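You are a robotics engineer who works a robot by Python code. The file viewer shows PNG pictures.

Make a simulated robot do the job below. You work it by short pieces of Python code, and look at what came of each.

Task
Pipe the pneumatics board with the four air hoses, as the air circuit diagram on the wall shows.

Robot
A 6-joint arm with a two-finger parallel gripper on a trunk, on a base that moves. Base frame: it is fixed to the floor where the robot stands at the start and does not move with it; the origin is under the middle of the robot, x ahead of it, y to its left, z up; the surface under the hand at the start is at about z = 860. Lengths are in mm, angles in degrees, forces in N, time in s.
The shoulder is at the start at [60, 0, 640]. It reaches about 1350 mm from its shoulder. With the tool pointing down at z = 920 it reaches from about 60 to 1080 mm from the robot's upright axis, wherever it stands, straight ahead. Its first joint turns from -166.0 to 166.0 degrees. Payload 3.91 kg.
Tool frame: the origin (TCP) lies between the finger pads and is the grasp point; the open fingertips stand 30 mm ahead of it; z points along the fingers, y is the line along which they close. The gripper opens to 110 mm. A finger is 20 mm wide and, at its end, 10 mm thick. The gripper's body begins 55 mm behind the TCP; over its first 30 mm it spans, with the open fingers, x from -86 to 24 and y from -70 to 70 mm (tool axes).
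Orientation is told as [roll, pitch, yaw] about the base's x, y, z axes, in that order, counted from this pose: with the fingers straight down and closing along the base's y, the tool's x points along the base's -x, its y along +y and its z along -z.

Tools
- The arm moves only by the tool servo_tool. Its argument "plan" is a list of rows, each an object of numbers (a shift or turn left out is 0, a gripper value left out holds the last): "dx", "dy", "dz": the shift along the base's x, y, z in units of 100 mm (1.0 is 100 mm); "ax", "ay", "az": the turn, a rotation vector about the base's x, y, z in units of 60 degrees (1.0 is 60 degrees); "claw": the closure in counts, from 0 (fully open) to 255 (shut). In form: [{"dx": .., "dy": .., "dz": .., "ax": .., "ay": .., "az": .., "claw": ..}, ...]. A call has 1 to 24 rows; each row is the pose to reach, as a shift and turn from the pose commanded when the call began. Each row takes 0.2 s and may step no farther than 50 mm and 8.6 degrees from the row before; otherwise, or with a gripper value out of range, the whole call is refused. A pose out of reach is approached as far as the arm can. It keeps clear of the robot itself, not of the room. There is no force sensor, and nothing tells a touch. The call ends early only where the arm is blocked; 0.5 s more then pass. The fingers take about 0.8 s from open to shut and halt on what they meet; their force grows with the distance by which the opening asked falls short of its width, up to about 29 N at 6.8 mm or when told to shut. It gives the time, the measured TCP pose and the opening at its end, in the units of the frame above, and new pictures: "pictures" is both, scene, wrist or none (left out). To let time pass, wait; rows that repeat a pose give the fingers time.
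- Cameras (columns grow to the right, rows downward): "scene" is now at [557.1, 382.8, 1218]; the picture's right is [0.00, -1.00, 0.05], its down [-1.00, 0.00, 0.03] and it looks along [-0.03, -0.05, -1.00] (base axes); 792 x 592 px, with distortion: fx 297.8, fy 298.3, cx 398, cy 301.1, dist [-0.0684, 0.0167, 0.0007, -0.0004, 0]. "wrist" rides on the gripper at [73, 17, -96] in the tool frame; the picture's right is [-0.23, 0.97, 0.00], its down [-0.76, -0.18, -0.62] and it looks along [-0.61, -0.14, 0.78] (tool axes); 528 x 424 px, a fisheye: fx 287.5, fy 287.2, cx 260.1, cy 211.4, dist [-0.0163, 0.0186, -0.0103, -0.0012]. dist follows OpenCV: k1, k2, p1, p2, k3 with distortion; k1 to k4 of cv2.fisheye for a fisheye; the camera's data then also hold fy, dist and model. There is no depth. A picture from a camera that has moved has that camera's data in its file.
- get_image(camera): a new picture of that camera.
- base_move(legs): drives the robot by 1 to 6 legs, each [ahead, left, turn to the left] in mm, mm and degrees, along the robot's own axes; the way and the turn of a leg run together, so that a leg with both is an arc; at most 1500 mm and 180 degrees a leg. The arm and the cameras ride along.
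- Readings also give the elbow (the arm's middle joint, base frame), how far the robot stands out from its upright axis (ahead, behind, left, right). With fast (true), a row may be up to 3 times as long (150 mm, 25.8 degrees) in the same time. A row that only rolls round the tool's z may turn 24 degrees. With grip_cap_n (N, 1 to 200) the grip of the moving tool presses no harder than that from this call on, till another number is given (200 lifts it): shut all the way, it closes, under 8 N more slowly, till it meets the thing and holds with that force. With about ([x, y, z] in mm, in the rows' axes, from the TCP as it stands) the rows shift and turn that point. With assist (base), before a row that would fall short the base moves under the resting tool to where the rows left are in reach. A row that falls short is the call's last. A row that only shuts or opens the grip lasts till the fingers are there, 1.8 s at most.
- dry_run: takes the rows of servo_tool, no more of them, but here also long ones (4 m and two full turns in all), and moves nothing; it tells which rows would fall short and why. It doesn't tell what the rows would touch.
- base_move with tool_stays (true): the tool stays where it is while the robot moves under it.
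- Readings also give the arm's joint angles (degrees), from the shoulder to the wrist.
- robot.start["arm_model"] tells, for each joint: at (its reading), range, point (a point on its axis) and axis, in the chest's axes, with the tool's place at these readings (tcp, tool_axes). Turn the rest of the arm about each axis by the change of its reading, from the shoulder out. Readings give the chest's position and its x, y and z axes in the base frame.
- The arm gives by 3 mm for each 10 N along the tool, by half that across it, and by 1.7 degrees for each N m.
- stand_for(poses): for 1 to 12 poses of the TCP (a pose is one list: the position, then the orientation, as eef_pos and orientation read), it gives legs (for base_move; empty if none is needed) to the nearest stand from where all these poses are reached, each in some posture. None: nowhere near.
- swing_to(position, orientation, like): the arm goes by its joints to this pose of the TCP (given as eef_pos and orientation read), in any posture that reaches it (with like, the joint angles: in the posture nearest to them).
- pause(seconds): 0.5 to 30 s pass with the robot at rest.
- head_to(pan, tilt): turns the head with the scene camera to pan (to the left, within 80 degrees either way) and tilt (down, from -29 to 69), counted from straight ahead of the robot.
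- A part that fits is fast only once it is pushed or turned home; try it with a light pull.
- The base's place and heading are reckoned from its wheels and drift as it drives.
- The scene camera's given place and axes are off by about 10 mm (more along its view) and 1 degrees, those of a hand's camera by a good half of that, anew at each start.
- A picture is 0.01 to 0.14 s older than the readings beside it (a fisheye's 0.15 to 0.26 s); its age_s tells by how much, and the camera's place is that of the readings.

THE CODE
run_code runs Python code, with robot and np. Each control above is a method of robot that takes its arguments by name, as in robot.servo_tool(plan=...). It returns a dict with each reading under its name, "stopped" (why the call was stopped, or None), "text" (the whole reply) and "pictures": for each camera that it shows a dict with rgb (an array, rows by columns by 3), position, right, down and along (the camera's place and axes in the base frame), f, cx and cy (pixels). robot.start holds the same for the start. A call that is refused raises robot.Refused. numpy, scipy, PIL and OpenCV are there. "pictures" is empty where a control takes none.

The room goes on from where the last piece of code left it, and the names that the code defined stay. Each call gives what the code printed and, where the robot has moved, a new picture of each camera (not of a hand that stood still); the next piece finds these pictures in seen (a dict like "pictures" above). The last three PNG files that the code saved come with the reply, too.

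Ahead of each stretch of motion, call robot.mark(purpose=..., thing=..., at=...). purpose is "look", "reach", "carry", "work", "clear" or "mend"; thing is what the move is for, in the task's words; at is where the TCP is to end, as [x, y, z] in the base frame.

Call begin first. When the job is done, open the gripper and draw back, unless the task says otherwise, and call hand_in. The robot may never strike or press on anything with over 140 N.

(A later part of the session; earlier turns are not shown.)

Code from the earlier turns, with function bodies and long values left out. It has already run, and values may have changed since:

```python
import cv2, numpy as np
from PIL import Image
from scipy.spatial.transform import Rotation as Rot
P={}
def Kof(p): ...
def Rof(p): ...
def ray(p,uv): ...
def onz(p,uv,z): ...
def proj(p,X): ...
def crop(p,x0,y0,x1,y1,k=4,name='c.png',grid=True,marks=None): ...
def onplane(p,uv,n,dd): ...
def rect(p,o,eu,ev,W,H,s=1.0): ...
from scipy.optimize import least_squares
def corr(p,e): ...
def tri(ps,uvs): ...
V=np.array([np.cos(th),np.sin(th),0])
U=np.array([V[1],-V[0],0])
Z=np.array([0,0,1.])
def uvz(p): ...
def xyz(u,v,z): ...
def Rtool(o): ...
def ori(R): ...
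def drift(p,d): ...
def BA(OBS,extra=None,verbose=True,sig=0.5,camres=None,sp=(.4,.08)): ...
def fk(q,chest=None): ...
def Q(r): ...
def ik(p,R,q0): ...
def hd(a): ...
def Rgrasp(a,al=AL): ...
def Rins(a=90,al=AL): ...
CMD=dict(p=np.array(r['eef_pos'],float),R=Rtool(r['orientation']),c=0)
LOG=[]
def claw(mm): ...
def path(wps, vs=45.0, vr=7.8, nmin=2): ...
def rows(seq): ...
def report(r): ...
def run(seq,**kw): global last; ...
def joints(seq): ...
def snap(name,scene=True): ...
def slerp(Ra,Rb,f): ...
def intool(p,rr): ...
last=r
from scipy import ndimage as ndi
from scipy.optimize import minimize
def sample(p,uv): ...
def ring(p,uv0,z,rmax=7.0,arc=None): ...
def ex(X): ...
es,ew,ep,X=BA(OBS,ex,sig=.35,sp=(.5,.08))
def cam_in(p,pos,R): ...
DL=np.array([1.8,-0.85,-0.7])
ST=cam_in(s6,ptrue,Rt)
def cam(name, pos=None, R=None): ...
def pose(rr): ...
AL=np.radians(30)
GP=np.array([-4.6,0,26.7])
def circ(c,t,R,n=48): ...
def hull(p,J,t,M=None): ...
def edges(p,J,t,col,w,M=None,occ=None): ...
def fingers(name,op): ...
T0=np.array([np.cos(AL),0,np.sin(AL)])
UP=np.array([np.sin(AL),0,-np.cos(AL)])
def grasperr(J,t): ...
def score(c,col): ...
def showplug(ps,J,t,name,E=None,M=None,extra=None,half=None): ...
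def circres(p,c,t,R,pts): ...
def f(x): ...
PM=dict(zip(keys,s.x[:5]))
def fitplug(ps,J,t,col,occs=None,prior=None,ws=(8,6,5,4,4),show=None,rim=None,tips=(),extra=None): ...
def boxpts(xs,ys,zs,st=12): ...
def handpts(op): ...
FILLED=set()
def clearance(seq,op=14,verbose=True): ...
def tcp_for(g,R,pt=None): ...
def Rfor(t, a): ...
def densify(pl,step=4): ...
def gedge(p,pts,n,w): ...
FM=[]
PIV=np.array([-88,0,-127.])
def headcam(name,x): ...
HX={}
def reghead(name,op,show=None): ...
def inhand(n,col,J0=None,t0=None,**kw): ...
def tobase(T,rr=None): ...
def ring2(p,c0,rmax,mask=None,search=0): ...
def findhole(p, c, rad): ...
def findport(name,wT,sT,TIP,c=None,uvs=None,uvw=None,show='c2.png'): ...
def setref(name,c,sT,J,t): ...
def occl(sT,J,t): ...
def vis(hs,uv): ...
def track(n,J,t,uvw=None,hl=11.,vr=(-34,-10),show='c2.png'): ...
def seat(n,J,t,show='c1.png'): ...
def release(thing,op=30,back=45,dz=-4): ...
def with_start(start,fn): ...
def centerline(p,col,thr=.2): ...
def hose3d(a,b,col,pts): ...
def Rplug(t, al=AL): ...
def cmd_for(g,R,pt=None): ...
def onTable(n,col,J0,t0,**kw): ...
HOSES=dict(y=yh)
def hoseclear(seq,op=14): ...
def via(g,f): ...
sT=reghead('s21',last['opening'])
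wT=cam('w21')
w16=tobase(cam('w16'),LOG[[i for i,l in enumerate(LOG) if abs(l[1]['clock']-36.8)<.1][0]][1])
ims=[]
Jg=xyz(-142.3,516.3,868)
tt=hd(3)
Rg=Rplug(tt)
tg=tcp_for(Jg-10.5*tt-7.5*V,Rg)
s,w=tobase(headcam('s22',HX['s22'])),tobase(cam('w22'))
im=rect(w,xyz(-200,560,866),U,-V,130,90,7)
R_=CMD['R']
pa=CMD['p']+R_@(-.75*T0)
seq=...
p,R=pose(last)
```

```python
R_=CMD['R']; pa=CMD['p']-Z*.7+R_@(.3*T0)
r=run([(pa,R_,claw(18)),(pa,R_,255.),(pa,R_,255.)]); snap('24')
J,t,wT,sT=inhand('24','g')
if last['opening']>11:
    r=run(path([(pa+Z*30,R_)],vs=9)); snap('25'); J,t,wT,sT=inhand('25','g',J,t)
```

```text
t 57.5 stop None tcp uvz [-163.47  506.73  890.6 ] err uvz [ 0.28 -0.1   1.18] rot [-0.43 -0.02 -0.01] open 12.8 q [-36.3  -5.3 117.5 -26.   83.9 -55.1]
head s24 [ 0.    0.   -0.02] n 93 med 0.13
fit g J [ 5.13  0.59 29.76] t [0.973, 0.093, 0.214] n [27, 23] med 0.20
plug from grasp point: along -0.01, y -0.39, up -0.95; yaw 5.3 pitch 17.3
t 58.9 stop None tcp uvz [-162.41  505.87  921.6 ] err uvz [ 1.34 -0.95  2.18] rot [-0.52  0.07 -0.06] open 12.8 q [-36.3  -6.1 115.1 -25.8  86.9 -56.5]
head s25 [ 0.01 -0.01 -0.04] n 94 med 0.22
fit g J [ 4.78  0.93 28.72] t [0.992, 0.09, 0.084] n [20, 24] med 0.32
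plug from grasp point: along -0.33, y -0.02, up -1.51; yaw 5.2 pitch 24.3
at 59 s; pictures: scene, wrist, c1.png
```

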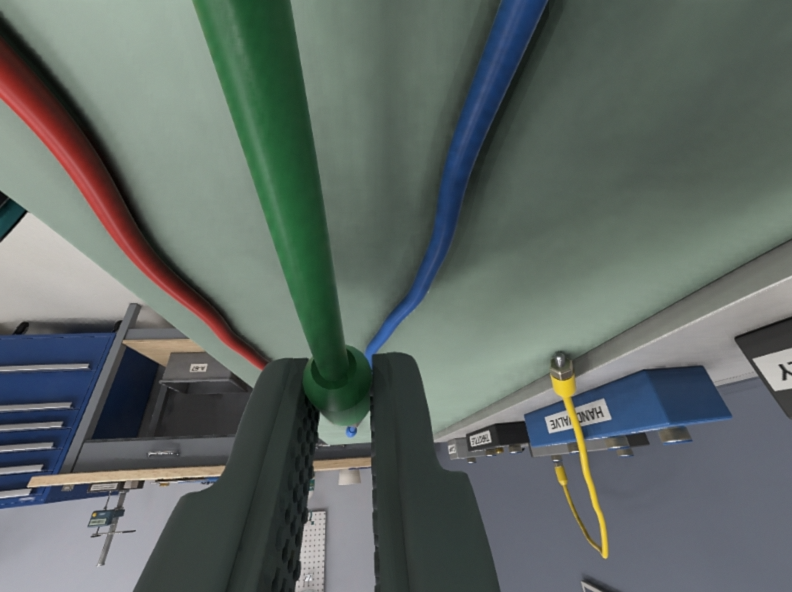

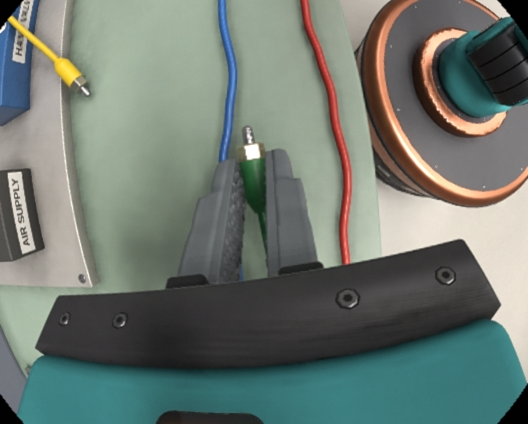

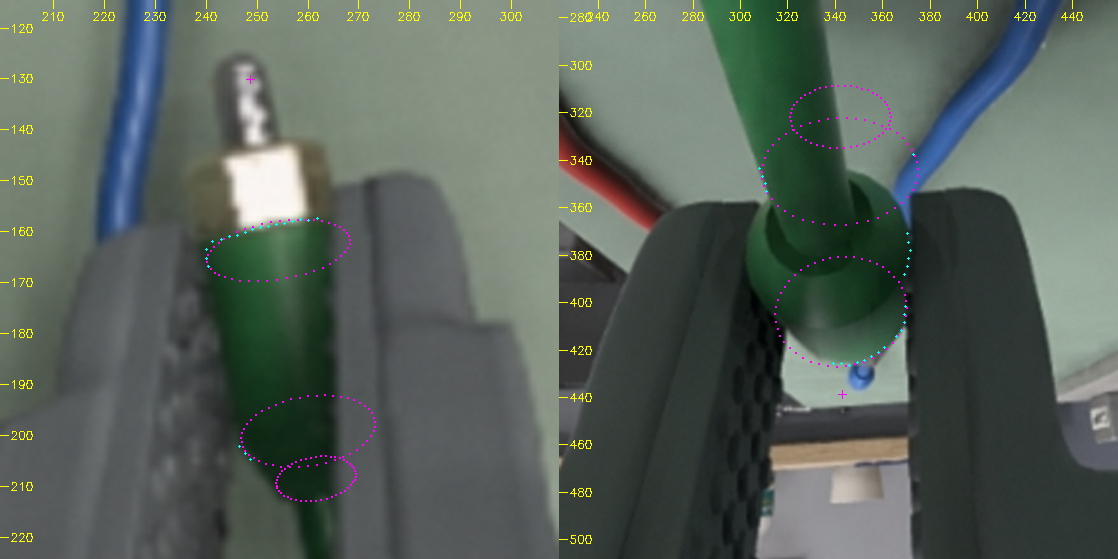

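```python
def Jt(x):
    a=AL-np.radians(x[2]); t=np.array([np.cos(a),np.radians(x[4]) if len(x)>4 else 0,np.sin(a)]); t/=np.linalg.norm(t)
    return GP+x[0]*T0+x[1]*UP+np.array([0,x[3] if len(x)>3 else .1,0])+10.5*t,t
def gradimg(p,sg=1.0):
    G=cv2.GaussianBlur(np.sqrt(p['rgb'].astype(np.float32)+4)*16,(0,0),sg); return cv2.Sobel(G,cv2.CV_32F,1,0)/8,cv2.Sobel(G,cv2.CV_32F,0,1)/8
def arcpts(c,t,R,a0,a1,n):
    y=np.array([0,1.,0]); y=y-t*(y@t); y/=np.linalg.norm(y); up=np.cross(y,t); up*=np.sign(up@UP); w=np.radians(np.linspace(a0,a1,n))
    return c+R*(np.cos(w)[:,None]*up+np.sin(w)[:,None]*y)
def curves(J,t):
    S=[arcpts(J-PM['Lk']*t,t,PM['Rk'],-75,95,24),arcpts(J-PM['Lb']*t,t,PM['R'],-150,100,40),arcpts(J,t,PM['R'],-60,45,18)]
    y=np.array([0,1.,0]); tip=J+PM['Lt']*t; w=np.radians(np.linspace(-80,80,12))
    W=[arcpts(J,t,PM['R'],-60,40,14),tip-2.7*t+2.7*(np.cos(w)[:,None]*t+np.sin(w)[:,None]*y)]+[np.array([tip-s*t+sg*2.75*y for s in np.linspace(3,9,7)]) for sg in(1,-1)]
    return W,S
def inhand(n,col=None,x0=(0,.5,0),span=(2,1.5,6),show='c1.png'):
    sT=reghead('s'+n,last['opening'] if n not in OPS else OPS[n]); wT=cam('w'+n); GR=[gradimg(wT,.8),gradimg(sT,1.0)]
    def sc(x):
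        J,t=Jt(x); tot=0
        for p,(gx,gy),cs in zip((wT,sT),GR,curves(J,t)):
            for c in cs:
                uv=proj(p,c); d=np.gradient(uv,axis=0); d/=np.linalg.norm(d,axis=1,keepdims=True); m=uv.astype(np.float32)[None]
                a=np.stack([ndi.map_coordinates(gx[...,k],[uv[:,1],uv[:,0]],order=1) for k in range(3)],1); b=np.stack([ndi.map_coordinates(gy[...,k],[uv[:,1],uv[:,0]],order=1) for k in range(3)],1)
                tot+=np.log1p(np.linalg.norm(a*d[:,1:]-b*d[:,:1],axis=1)/2).sum()
        return tot-(((x[3]-.1)/.3)**2+(x[4]/.7)**2 if len(x)>3 else 0)*.5
    g=[np.array(x0)+[a,b,c] for a in np.arange(-span[0],span[0]+.01,.5) for b in np.arange(-span[1],span[1]+.01,.3) for c in np.arange(-span[2],span[2]+.01,1.5)]
    v=np.array([sc(x) for x in g]); res=[]
    for i in v.argsort()[::-1][:3]:
        xi=np.r_[g[i],.1,0]; res.append(minimize(lambda x:-sc(x),xi,method='Nelder-Mead',options=dict(xatol=.02,fatol=.01,initial_simplex=np.vstack([xi,xi+np.diag([.3,.2,1,.15,.5])]))))
    o=min(res,key=lambda o:o.fun); J,t=Jt(o.x); print('in hand: along %.2f up %.2f pitch %.1f y %.2f yaw %.1f'%tuple(o.x),'score %.0f'%-o.fun,'tip',J+PM['Lt']*t)
    if show:
        ims=[]
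        for p,cs,(a,b,k) in zip((wT,sT),curves(J,t),((215,115,8),(280,315,5))):
            im=crop((np.sqrt(p['rgb']/255.)*255).astype(np.uint8),a,b,a+560//k,b+560//k,k,None)
            for q in ((proj(p,np.vstack(cs))-[a,b]+.5)*k-.5).round().astype(int): cv2.circle(im,(int(q[0]),int(q[1])),1,(255,0,255),-1)
            ims.append(im)
        Image.fromarray(np.hstack(ims)).save(show)
    return J,t,wT,sT
OPS={'9':12.5,'10':12.5,'19':12.5,'24':12.8}
for n in ['9','10','19']: inhand(n,show=None)
inhand('24',show='c2.png'); J,t,wT,sT=inhand('25')
```

```text
head s9 [-0. -0. -0.] n 95 med 0.01
in hand: along 0.06 up 0.48 pitch -0.0 y 0.26 yaw 0.0 score 219 tip [19.64  0.28 40.15]
head s10 [ 0.41 -0.59 -0.11] n 88 med 0.25
in hand: along -0.38 up 0.78 pitch 1.4 y 0.06 yaw -0.1 score 224 tip [19.75  0.02 39.06]
head s19 [-0.   -0.01  0.  ] n 93 med 0.02
in hand: along -0.33 up 0.43 pitch 0.7 y 0.08 yaw -0.8 score 212 tip [19.45 -0.3  39.69]
head s24 [ 0.    0.   -0.02] n 93 med 0.13
in hand: along 0.60 up 1.45 pitch 0.9 y -0.10 yaw -0.4 score 227 tip [20.82 -0.29 39.18]
head s25 [ 0.01 -0.01 -0.04] n 94 med 0.22
in hand: along 1.11 up 1.37 pitch 0.9 y 0.31 yaw 0.6 score 242 tip [21.21  0.61 39.52]
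at 59 s; pictures: c2.png, c1.png
```

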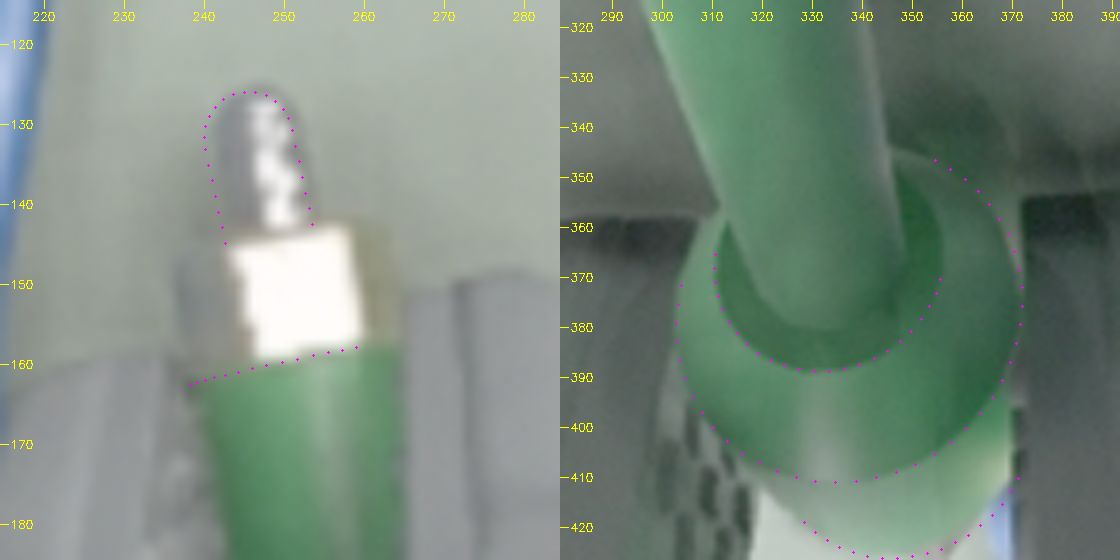

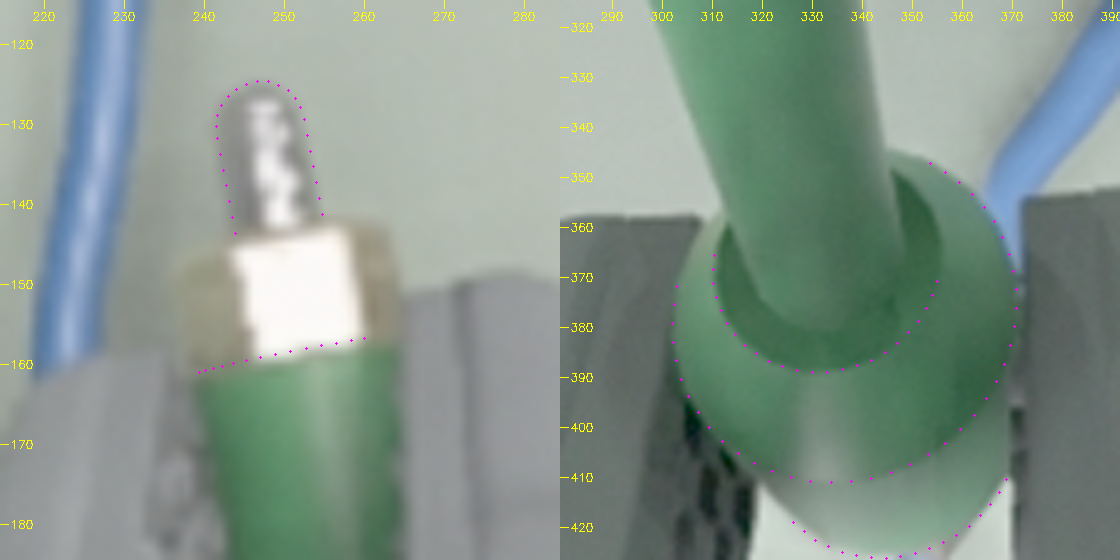

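```python
J,t=Jt([.95,1.4,.9,.2,0]); TIP=J+PM['Lt']*t; Ri=Rfor(t,90); Rg=CMD['R']
robot.mark(purpose='carry',thing='green air hose plug to throttle OUT',at=[float(v) for v in tcp_for(X['fOUT'],Ri,TIP)])
wps=[via((-60,540,945),.2)]
seq=path(wps,vs=20,vr=5); r=run(seq); snap('26')
if last['opening']>11: J2,t2,wT,sT=inhand('26',x0=(1,1.4,1))
```

```text
t 60.9 stop None tcp uvz [-64.15 535.45 972.8 ] err uvz [0.96 0.83 2.71] rot [-0.28  0.14  0.18] open 12.8 q [-20.9 -12.6 113.7 -19.   76.1 -55.3]
head s26 [-0.02 -0.15 -0.01] n 94 med 0.24
in hand: along 0.88 up 1.40 pitch 0.8 y 0.25 yaw 0.3 score 250 tip [21.01  0.37 39.41]
at 61 s; pictures: scene, wrist, c1.png
```

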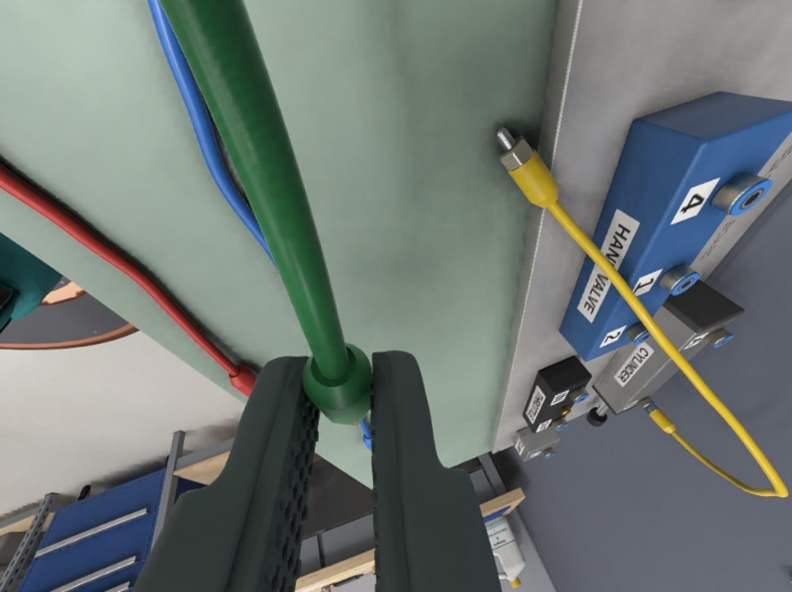

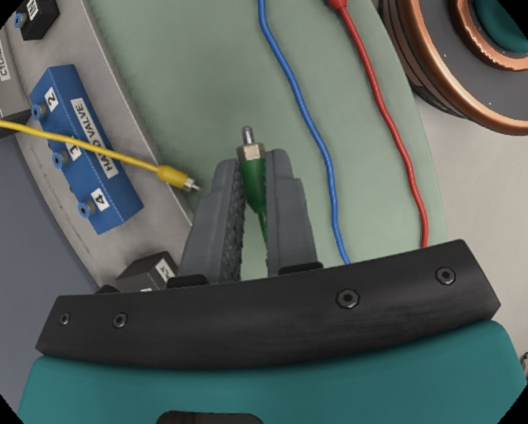

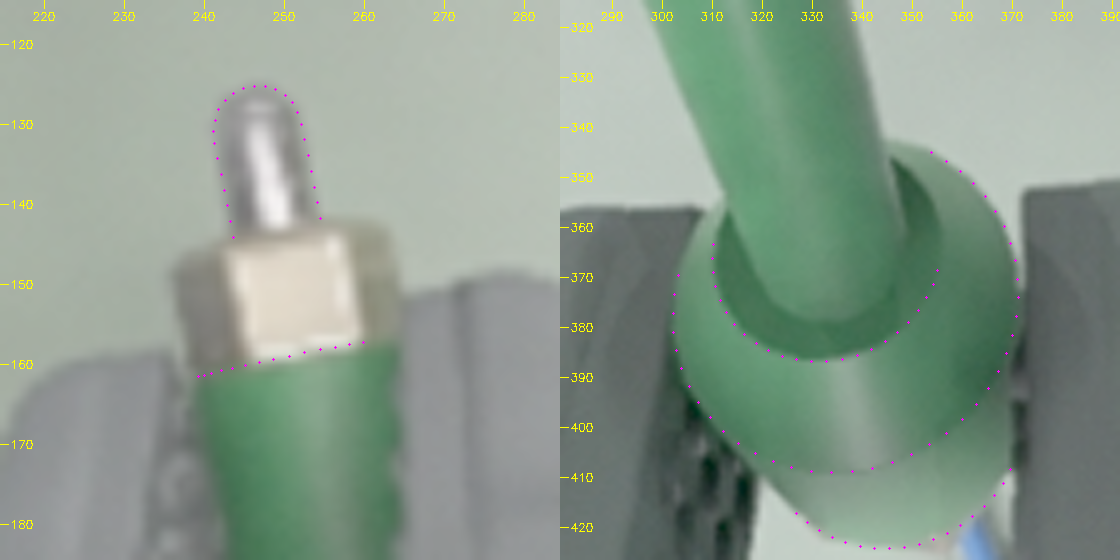

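```python
wps=[via((110,572,965),.62),via((250,620,975),.95),(tcp_for(X['fOUT']+Z*27+V*6,Ri,TIP),Ri)]
seq=path(wps,vs=28,vr=6); clearance(seq); r=run(seq); snap('27')
if last['opening']>11:
    J,t,wT,sT=inhand('27',x0=(1,1.4,1)); TIP=J+PM['Lt']*t; print('plug axis',uvz(pose(last)[1]@t)*57.3)
    c,d=findport('fOUT',wT,sT,TIP)
```

```text
clear: finger-portfOUT 41@20, finger-throttle 52@20, wcam-table 68@20, finger-portIN 73@18, finger-table 76@0, finger-board 79@20, finger-cyl 88@20, finger-clamp 88@20
t 66.6 stop None tcp uvz [283.94 698.83 977.9 ] err uvz [ 0.09 -1.58  0.89] rot [-0.2  -0.    0.14] open 12.7 q [ 26.5  -3.6 114.8  68.2  29.5 -81.9]
head s27 [ 0.41 -0.59 -0.05] n 92 med 0.25
in hand: along 0.67 up 1.47 pitch 2.1 y 0.20 yaw 0.1 score 225 tip [21.17  0.25 38.69]
plug axis [ -0.11  -1.44 -57.28]
port fOUT [285.04 713.67 909.87] map [284.5  717.11 911.18] px [229.98  66.99] [356.18 439.12] res [ 0.03 -0.  ] [0.03 0.  ] 4.6 5.1
port - tip (u,v,z) [  0.55  -7.05 -29.41]
at 67 s; pictures: scene, wrist, c1.png, c2.png
```

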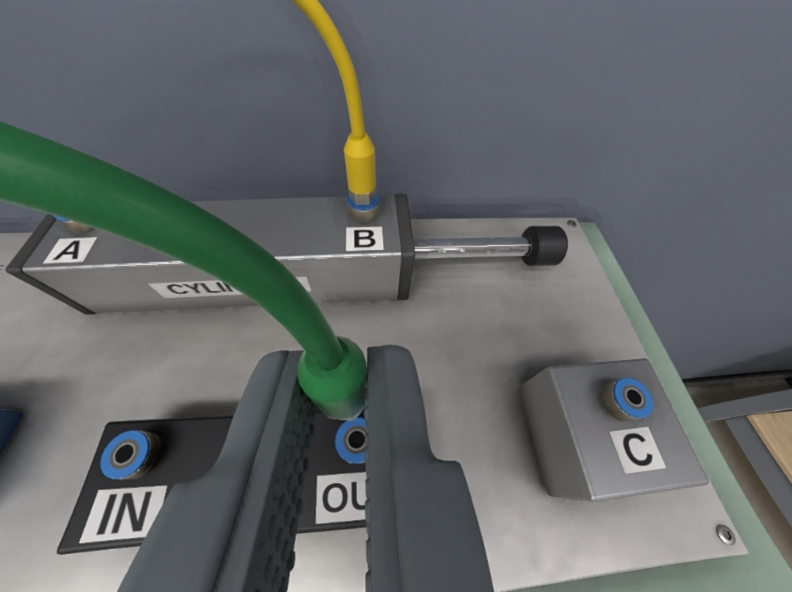

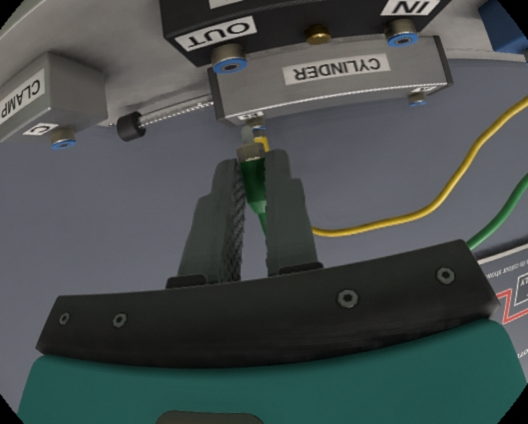

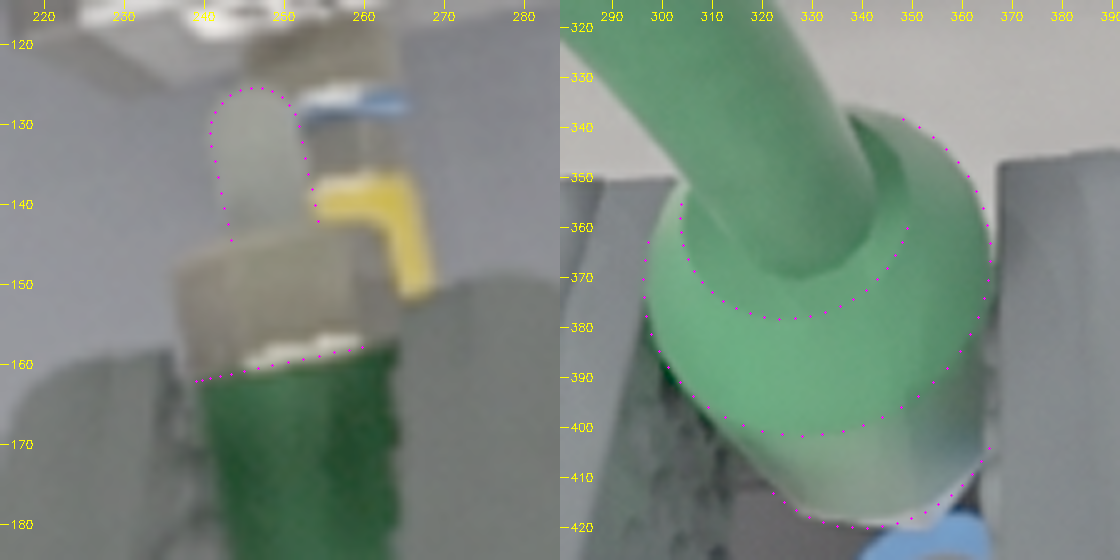

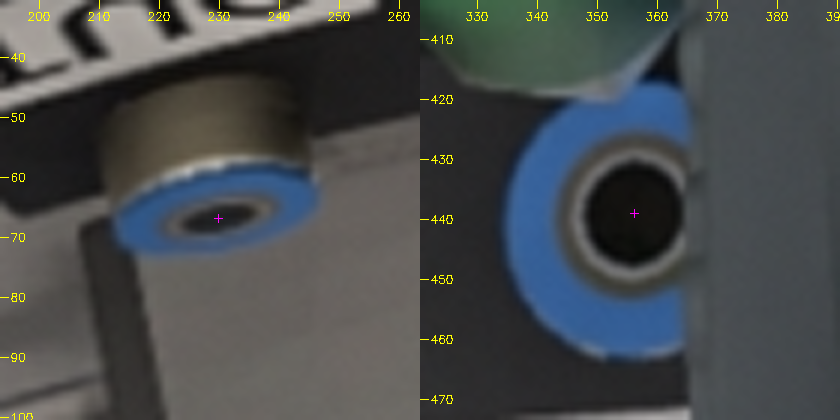

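```python
J,t=Jt([.8,1.45,1.1,.2,0]); TIP=J+PM['Lt']*t; p,R=pose(last); d=c-(p+R@(TIP+DL)); print(uvz(d))
setref('fOUT',c,sT,J,t)
r=run(path([(CMD['p']+d*[1,1,0]-Z*13,CMD['R']),(CMD['p']+d+Z*3.5,CMD['R'])],vs=14)); snap('28')
d=track('28',J,t)
```

```text
[  0.5   -7.57 -29.28]
t 69.9 stop None tcp uvz [285.45 691.55 952.4 ] err uvz [ 1.09 -1.29  1.16] rot [-0.2   0.05  0.22] open 12.7 q [ 27.   -3.4 117.4  72.9  29.  -87.6]
head s28 [ 0.41 -0.59 -0.03] n 89 med 0.27
ncc 0.991, label-u mismatch 0.32, port moved in reading [ 0.39  0.11 -0.61] px [244.53 116.78] 4.4
port - tip (u,v,z) [-0.55 -0.18 -4.39]
at 70 s; pictures: scene, wrist, c2.png
```

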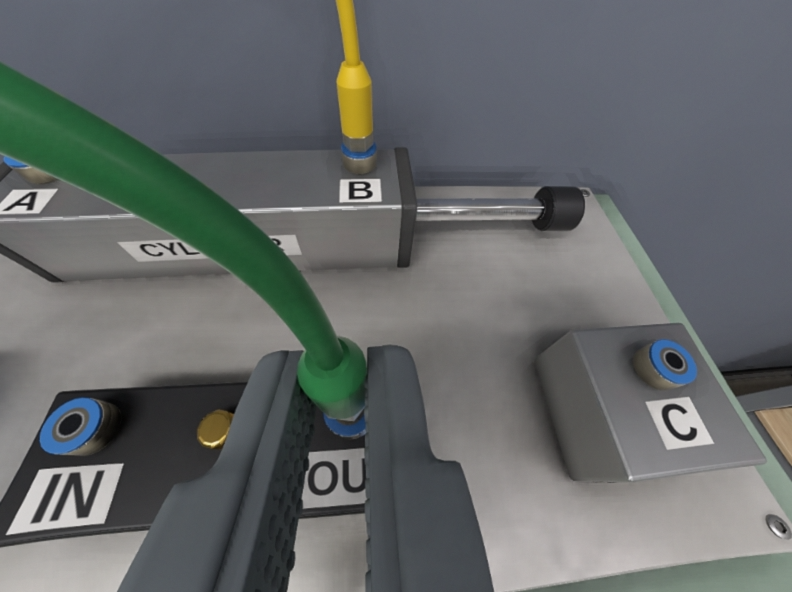

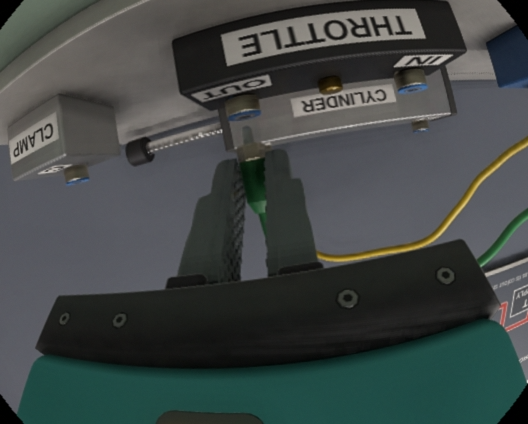

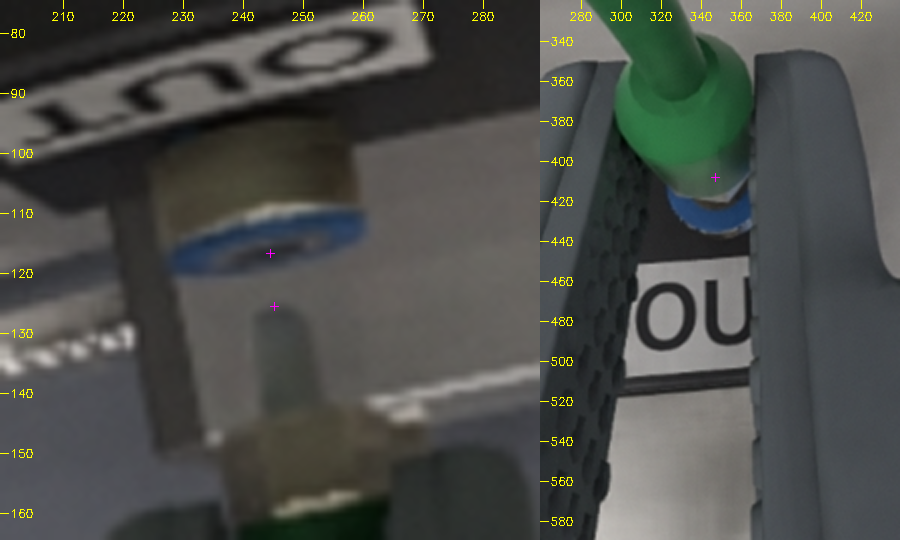

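```python
def push(d,thing,total=19.5,a=90):
    gap=-d[2]; p0=CMD['p']+d*[1,1,0]; h_=hd(a)
    robot.mark(purpose='work',thing=thing,at=[float(v) for v in p0-Z*(gap+10)])
    hs=[gap*.45,gap+.5]+list(gap+np.linspace(3.5,total,6))
    return run([(p0-Z*h+h_*np.clip((h-gap-3)*.09,0,1.2),CMD['R'],255.) for h in hs])
r=push(d+.3*U,'green air hose plug into throttle OUT'); snap('29'); seat('29',J,t)
```

```text
t 71.9 stop None tcp uvz [284.21 690.33 938.3 ] err uvz [ 0.11 -3.54 10.95] rot [0.9  0.05 0.32] open 12.7 q [ 27.1  -2.7 118.8  78.3  28.7 -93.2]
at 72 s; pictures: scene, wrist, c1.png
```

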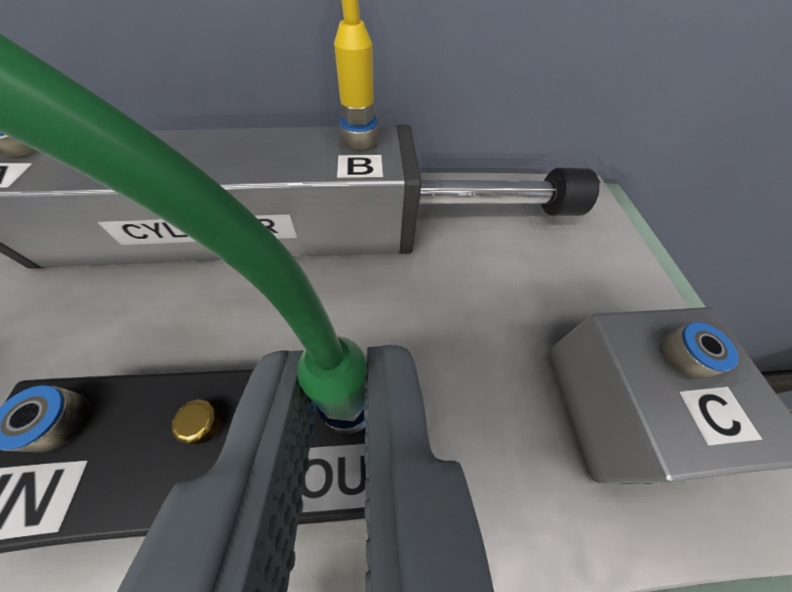

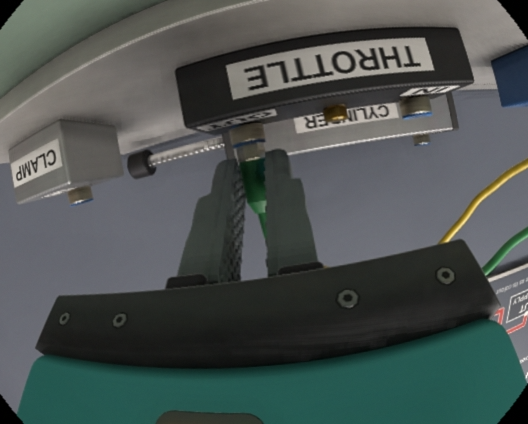

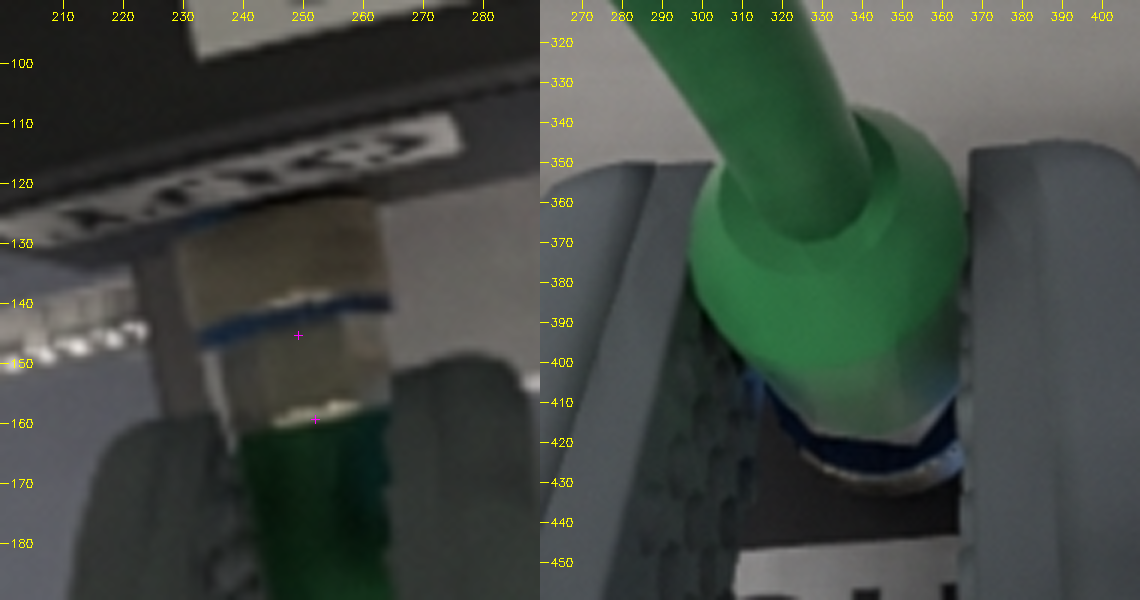

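```python
def pull(thing,a=90,over=4.3):
    p1=CMD['p']; H=(np.array(last['eef_pos'])-p1)[2]+over
    robot.mark(purpose='work',thing=thing,at=[float(v) for v in p1+Z*H])
    return run([(p1+Z*h-hd(a)*h*.16,CMD['R'],255.) for h in (H*.38,H*.75,H)])
r=pull('green air hose plug in throttle OUT, light pull'); snap('30'); seat('30',J,t)
```

```text
t 72.8 stop None tcp uvz [284.67 692.84 938.  ] err uvz [ 0.57  1.41 -4.6 ] rot [-0.5   0.1   0.31] open 12.7 q [ 27.   -3.  118.3  74.2  28.6 -89.2]
at 73 s; pictures: scene, wrist, c1.png
```

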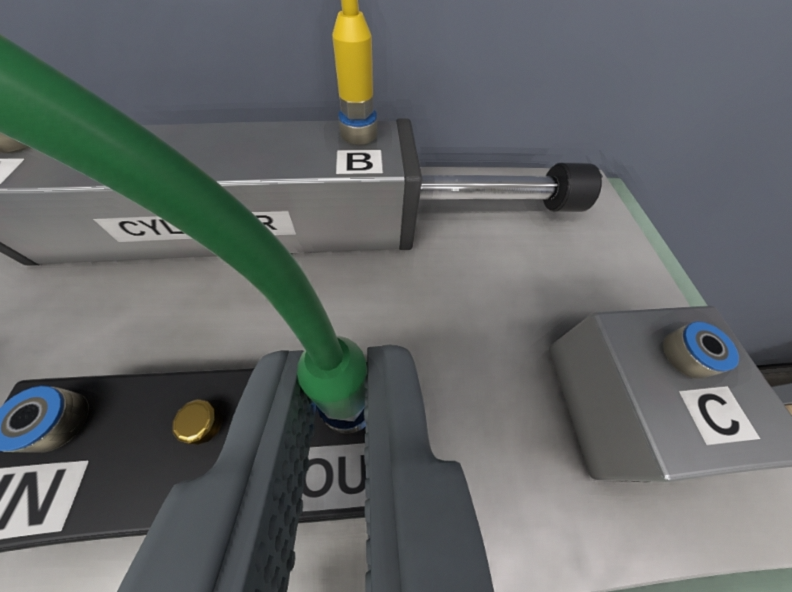

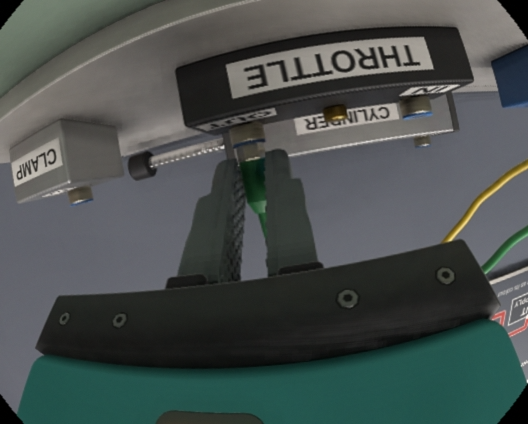

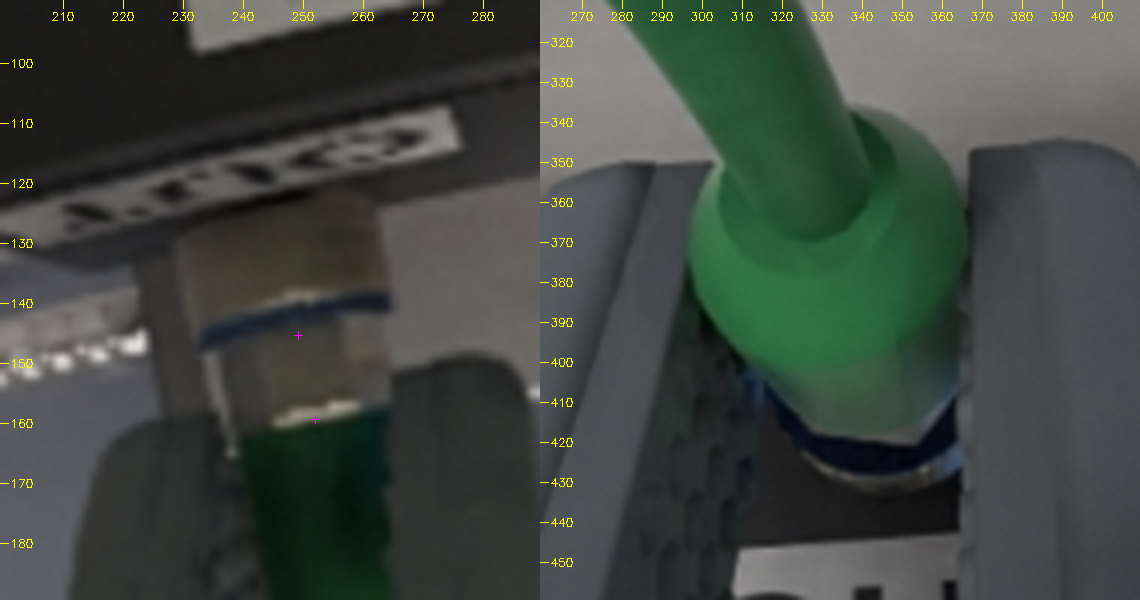

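```python
FILLED.add('fOUT')
HOSES['g']=np.array([X['fOUT']+Z*35,xyz(275,712,985),xyz(215,680,1008),xyz(130,635,960),xyz(40,585,885)])
pre,w1=release('green air hose plug in throttle OUT')
Rg=Rgrasp(205,np.radians(12)); tg=tcp_for(xyz(15,565,872),Rg); R0_=CMD['R']
wps=[w1,(xyz(255,590,1035),slerp(R0_,Rg,.3),claw(32)),(xyz(140,560,1070),slerp(R0_,Rg,.7),claw(34)),(tg+Z*150,Rg,claw(36))]
seq=pre+with_start(pre[-1],lambda:path(wps)); joints(seq); clearance(seq[3:],30); hoseclear(seq[4:],30)
r=run(seq[:4])
robot.mark(purpose='reach',thing='green air hose, free plug',at=[float(v) for v in tg])
r=run(seq[4:]); snap('31')
```

```text
rows 17 qmin [  0. -14. 100.   3.  28. -91.] qmax [ 29.  -3. 120.  76.  93.  60.] max step [ 3.  3.  3. 18.  7. 23.]
clear: finger-portfOUT 36@0, finger-throttle 46@0, wcam-table 61@0, finger-board 68@0, finger-portIN 74@0, finger-table 79@0, finger-clamp 81@0, finger-portC 99@0
hoses: finger-g 45@0, head-g 73@0, body-g 82@0, head-y 144@12, wcam-g 144@0, finger-y 147@12
t 74.4 stop None tcp uvz [281.88 645.39 967.9 ] err uvz [ 0.38 -0.26  1.45] rot [ 0.06 -0.25  0.02] open 29.9 q [ 29.2  -7.9 119.7  66.8  30.8 -81. ]
t 78.2 stop None tcp uvz [  16.7   565.08 1050.5 ] err uvz [-0.35 -1.82  2.49] rot [ 0.22 -0.01  0.1 ] open 35.6 q [ 0.7 -6.9 99.7 10.4 93.2 59.3]
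at 78 s; pictures: scene, wrist
```

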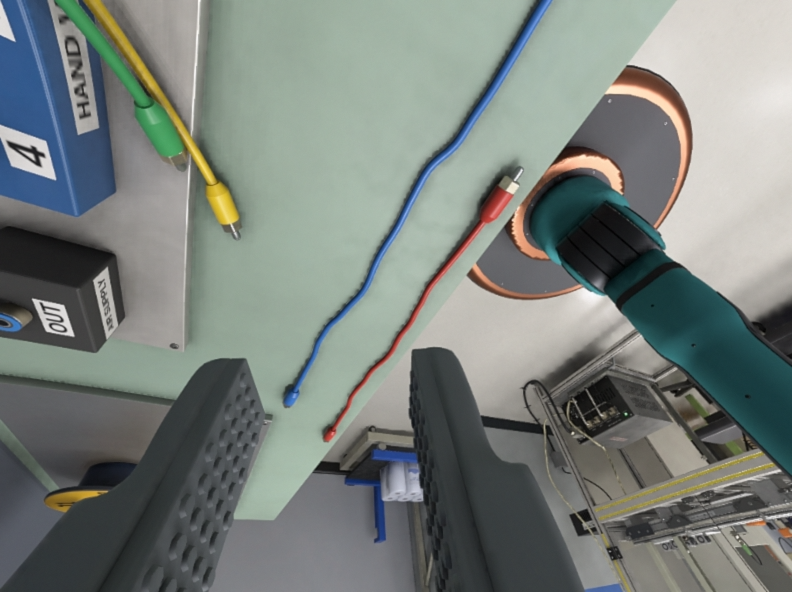

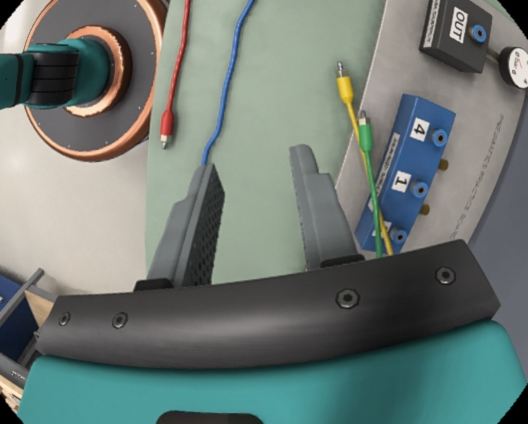

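```python
sT=reghead('s31',last['opening']); wT=cam('w31'); s,w=tobase(sT),tobase(wT)
def rough(a1,b1,a2,b2):
    y1=tri([w,s],[a1,b1]); y2=tri([w,s],[a2,b2]); tt=(y1-y2)/np.linalg.norm(y1-y2); print('tip',uvz(y1),'back',uvz(y2),'len %.1f'%np.linalg.norm(y1-y2),'res',proj(w,y1)-a1,proj(w,y2)-a2); return y2+PM['Lk']*tt,tt
def desc(J,t): print('J',uvz(J),'grasp',uvz(J-10.5*t),'heading %.1f pitch %.1f'%(np.degrees(np.arctan2(t@V,t@U))%360,np.degrees(np.arcsin(t[2]))))
Jg,tgn=rough((363,110),(184,171),(367,151),(144,101)); Jg,tgn=fitplug([w,s],Jg,tgn,'g',ws=(5,4,3,3),show='c1.png'); desc(Jg,tgn)
Jy,ty=rough((339,61),(239,239),(348,103),(213,182)); Jy,ty=fitplug([w,s],Jy,ty,'y',ws=(5,4,3,3),show='c2.png'); desc(Jy,ty)
def hose3d(a,b,col,pts,thr=.15):
    cb=centerline(b,col,thr); db=ray(b,cb); out=[]; base=b['position']-a['position']
    for uv in pts:
        d=ray(a,uv)[0]; n=np.cross(d,base); n/=np.linalg.norm(n); e=np.abs(db@n); i=np.argsort(e)[:3]
        out.append([uvz(tri([a,b],[uv,cb[k]])).round().tolist() for k in i])
    return out
crop(w,310,40,450,270,4,'c3.png')
```

```text
head s31 [ 0.97 -0.32  0.12] n 73 med 0.26
tip [-28.69 651.47 874.05] back [  8.18 662.96 891.16] len 42.2 res [-1.73 -0.7 ] [-1.15 -0.62]
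fit g J [602.69 256.24 880.48] t [-0.585, 0.698, -0.413] n [84, 85] med 0.32
J [-14.52 654.74 880.48] grasp [ -5.44 657.73 884.81] heading 198.2 pitch -24.4
tip [-69.77 616.4  866.34] back [-30.73 635.73 870.88] len 43.8 res [-1.88 -0.46] [-1.38 -0.47]
fit y J [558.42 284.06 864.66] t [-0.759, 0.65, -0.041] n [84, 85] med 0.52
J [-56.77 623.94 864.66] grasp [-47.48 628.81 865.1 ] heading 207.7 pitch -2.4
at 78 s; pictures: c1.png, c2.png, c3.png
```

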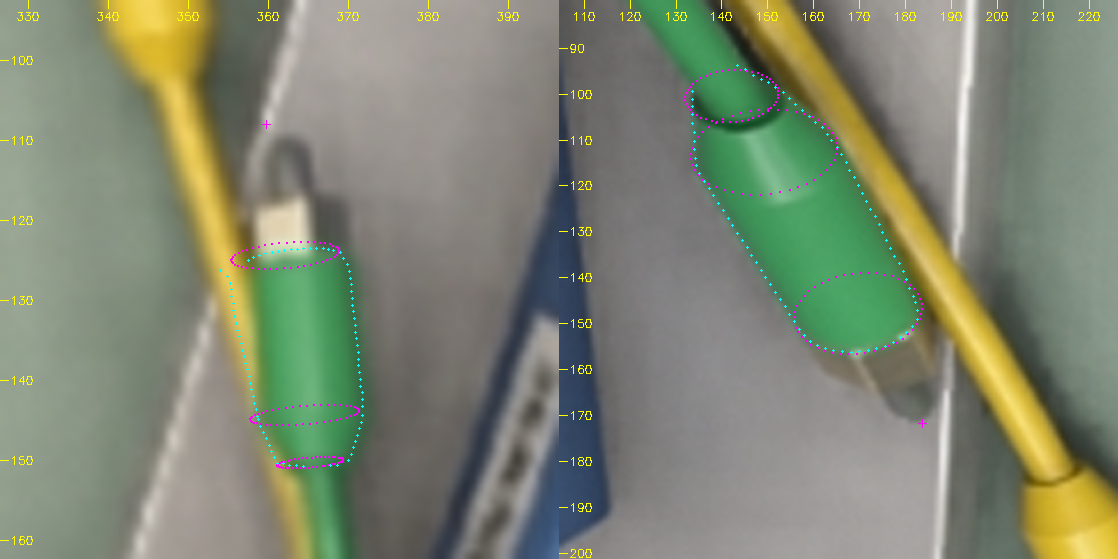

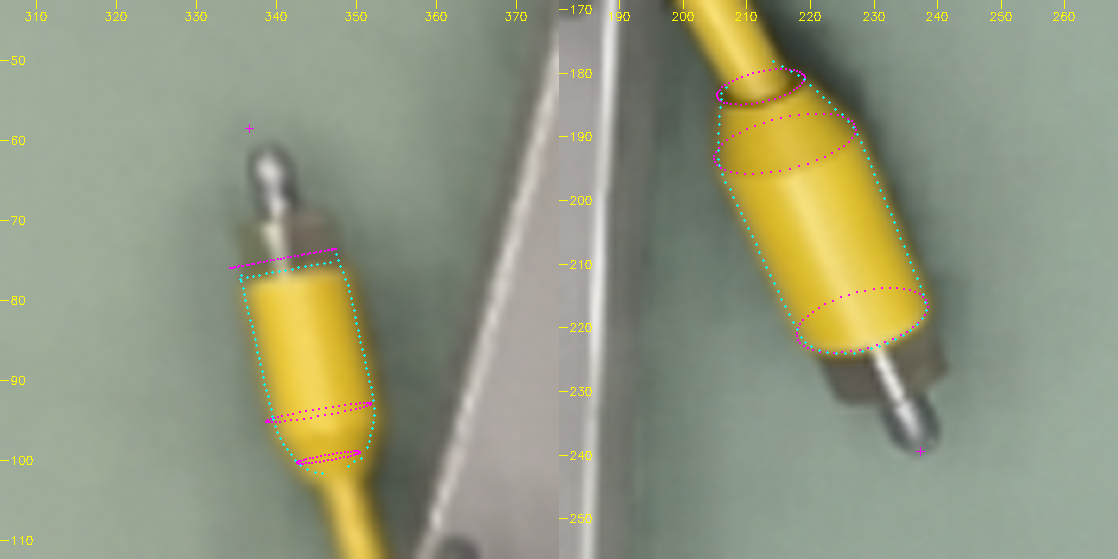

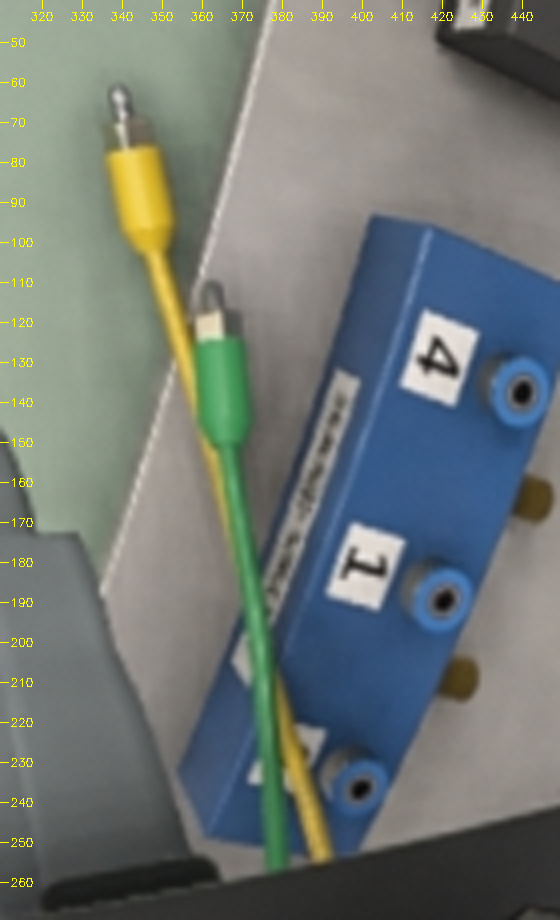

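```python
import inspect
def reghead(name,op,show=None,rng=(-.5,1.6,-1.1,.5)):
    sample(P[name],np.zeros((1,2)))
    def model(x):
        dy=lambda sg:np.array([0,sg*(op+x[2]-12.5)/2,0]); q=headcam(name,x)
        a=proj(q,np.vstack([A+dy(sg) for A,B,sg in FM])); b=proj(q,np.vstack([B+dy(sg) for A,B,sg in FM])); d=b-a; d/=np.linalg.norm(d,axis=1,keepdims=True)
        return a,np.c_[d[:,1],-d[:,0]]
    G=cv2.GaussianBlur(P[name]['rgb'].astype(np.float32),(0,0),1.2); gx=cv2.Sobel(G,cv2.CV_32F,1,0)/8; gy=cv2.Sobel(G,cv2.CV_32F,0,1)/8
    best=(-1,None)
    for a_ in np.arange(rng[0],rng[1],.08):
        for b_ in np.arange(rng[2],rng[3],.08):
            a,n=model([a_,b_,0]); i=a.round().astype(int); i[:,0]=i[:,0].clip(0,791); i[:,1]=i[:,1].clip(0,591)
            sc=np.minimum(np.linalg.norm(gx[i[:,1],i[:,0]]*n[:,:1]+gy[i[:,1],i[:,0]]*n[:,1:],axis=1),6).mean()
            if sc>best[0]: best=(sc,np.array([a_,b_,0.]))
    x=best[1]
    for w in (3,2,2):
        a,n=model(x); o,g,_=gedge(P[name],a,n,w); e=a+n*o[:,None]; ok=(g>6)&(np.abs(o)<w-.1)
        s=least_squares(lambda x:np.r_[((model(x)[0]-e)*n).sum(1)[ok],x[2]*.5],x,loss='cauchy',f_scale=.5); x=s.x
    print('head',name,x,'n',ok.sum(),'med %.2f'%np.median(np.abs(s.fun))); HX[name]=x
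    if show: crop(P[name],130,320,560,520,2.5,show,marks=model(x)[0])
    return headcam(name,x)
sT=reghead('s31',last['opening'],'c3.png'); s=tobase(sT)
Jg,tgn=rough((362.7,110),(182.5,170.5),(367,151),(143,102.5)); desc(Jg,tgn)
Jy,ty=rough((339,61),(238.5,239),(348,102.5),(212.5,182.5)); desc(Jy,ty)
Rg=Rplug(tgn); tg=tcp_for(Jg-10.5*tgn,Rg); upv=Rg@UP
seq=path([(tg+upv*16+Z*50,Rg,claw(28)),(tg+upv*16,Rg,claw(26))],vs=34); clearance(seq,26); clearance([(tg-upv*2,Rg,0)],26)
```

```text
head s31 [ 0.97 -0.32  0.13] n 73 med 0.26
tip [-28.57 651.67 874.19] back [  7.93 662.47 892.77] len 42.4 res [-1.24 -0.52] [-1.04 -0.56]
J [-14.73 655.77 881.24] grasp [ -5.68 658.45 885.85] heading 196.5 pitch -26.0
tip [-69.77 616.54 866.47] back [-31.22 635.82 870.75] len 43.3 res [-1.72 -0.42] [-1.2  -0.41]
J [-54.62 624.12 868.15] grasp [-45.27 628.79 869.19] heading 206.6 pitch -5.7
clear: finger-valve 8@6, finger-board 24@6, finger-portp4 28@6, head-portp1 34@6, finger-table 35@6, head-portp2 35@6, head-valve 40@6, finger-portp1 42@6
clear: finger-valve 3@0, finger-board 7@0, head-portp2 17@0, finger-table 18@0, head-valve 24@0, head-portp1 26@0, finger-portp4 27@0, finger-portp1 33@0
at 78 s; pictures: c3.png
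```

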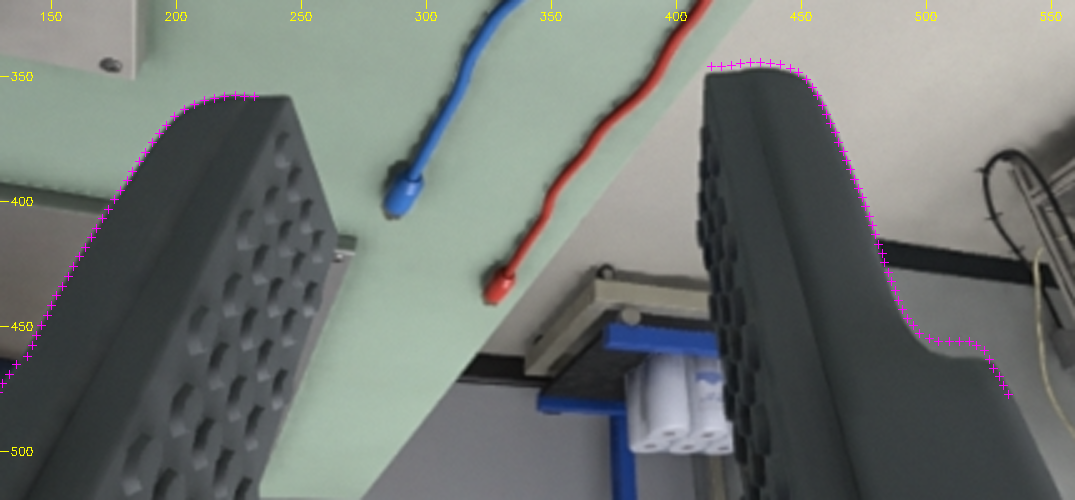

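```python
def headcam(name,x):
    q=cam(name); Rs=Rof(ST); Rr=Rot.from_rotvec(np.radians(x[0])*np.array([1.,0,0])).as_matrix()@Rot.from_rotvec(np.radians(x[1])*Rs[:,0]+np.radians(x[3] if len(x)>3 else 0)*Rs[:,2]).as_matrix()
    q['position']=PIV+Rr@(ST['position']-PIV); q['right'],q['down'],q['along']=(Rr@Rs).T; return q
def reghead(name,op,show=None,rng=(-.6,1.5,-1.1,.5)):
    sample(P[name],np.zeros((1,2)))
    def model(x):
        dy=lambda sg:np.array([0,sg*(op+x[2]-12.5)/2,0]); q=headcam(name,x)
        a=proj(q,np.vstack([A+dy(sg) for A,B,sg in FM])); b=proj(q,np.vstack([B+dy(sg) for A,B,sg in FM])); d=b-a; d/=np.linalg.norm(d,axis=1,keepdims=True)
        return a,np.c_[d[:,1],-d[:,0]]
    G=cv2.GaussianBlur(P[name]['rgb'].astype(np.float32),(0,0),1.2); gx=cv2.Sobel(G,cv2.CV_32F,1,0)/8; gy=cv2.Sobel(G,cv2.CV_32F,0,1)/8
    best=(-1,None)
    for c_ in (-1.2,-.6,0,.6,1.2):
      for a_ in np.arange(rng[0],rng[1],.1):
        for b_ in np.arange(rng[2],rng[3],.1):
            a,n=model([a_,b_,-.2,c_]); i=a.round().astype(int); i[:,0]=i[:,0].clip(0,791); i[:,1]=i[:,1].clip(0,591)
            sc=np.minimum(np.linalg.norm(gx[i[:,1],i[:,0]]*n[:,:1]+gy[i[:,1],i[:,0]]*n[:,1:],axis=1),6).mean()
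            if sc>best[0]: best=(sc,np.array([a_,b_,-.2,c_]))
    x=best[1]
    for w in (3,2,2):
        a,n=model(x); o,g,_=gedge(P[name],a,n,w); e=a+n*o[:,None]; ok=(g>6)&(np.abs(o)<w-.1)
        s=least_squares(lambda x:np.r_[((model(x)[0]-e)*n).sum(1)[ok],x[2]*.5,x[3]*.5],x,loss='cauchy',f_scale=.5); x=s.x
    print('head',name,x,'n',ok.sum(),'med %.2f'%np.median(np.abs(s.fun))); HX[name]=x
    if show: crop(P[name],130,320,560,520,2.5,show,marks=model(x)[0])
    return headcam(name,x)
for n,op in [('s10',12.5),('s27',12.7),('s21',40.5),('s6',35.9),('s20',0)]: reghead(n,op)
sT=reghead('s31',last['opening'],'c3.png'); s=tobase(sT)
Jg,tgn=rough((362.7,110),(182.5,170.5),(367,151),(143,102.5)); desc(Jg,tgn)
Jy,ty=rough((339,61),(238.5,239),(348,102.5),(212.5,182.5)); desc(Jy,ty)
```

```text
head s10 [ 0.4  -0.57 -0.17 -0.6 ] n 90 med 0.24
head s27 [ 0.4  -0.56 -0.09 -0.4 ] n 94 med 0.24
head s21 [ 0.06 -0.03 -0.29 -0.01] n 79 med 0.37
head s6 [ 0.01 -0.04 -0.54 -0.11] n 88 med 0.25
head s20 [ 0.66 -0.46  0.13 -0.47] n 58 med 0.38
head s31 [ 0.88 -0.16 -0.05 -1.23] n 86 med 0.26
tip [-28.67 650.92 879.79] back [  7.16 661.36 898.57] len 41.8 res [-0.3  -0.13] [-0.07 -0.04]
J [-15.39 654.79 886.75] grasp [ -6.38 657.41 891.47] heading 196.2 pitch -26.7
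tip [-69.35 616.54 870.69] back [-31.29 635.58 875.69] len 42.8 res [-0.91 -0.23] [-0.21 -0.08]
J [-54.64 623.9  872.63] grasp [-45.32 628.56 873.85] heading 206.6 pitch -6.7
at 78 s; pictures: c3.png
```

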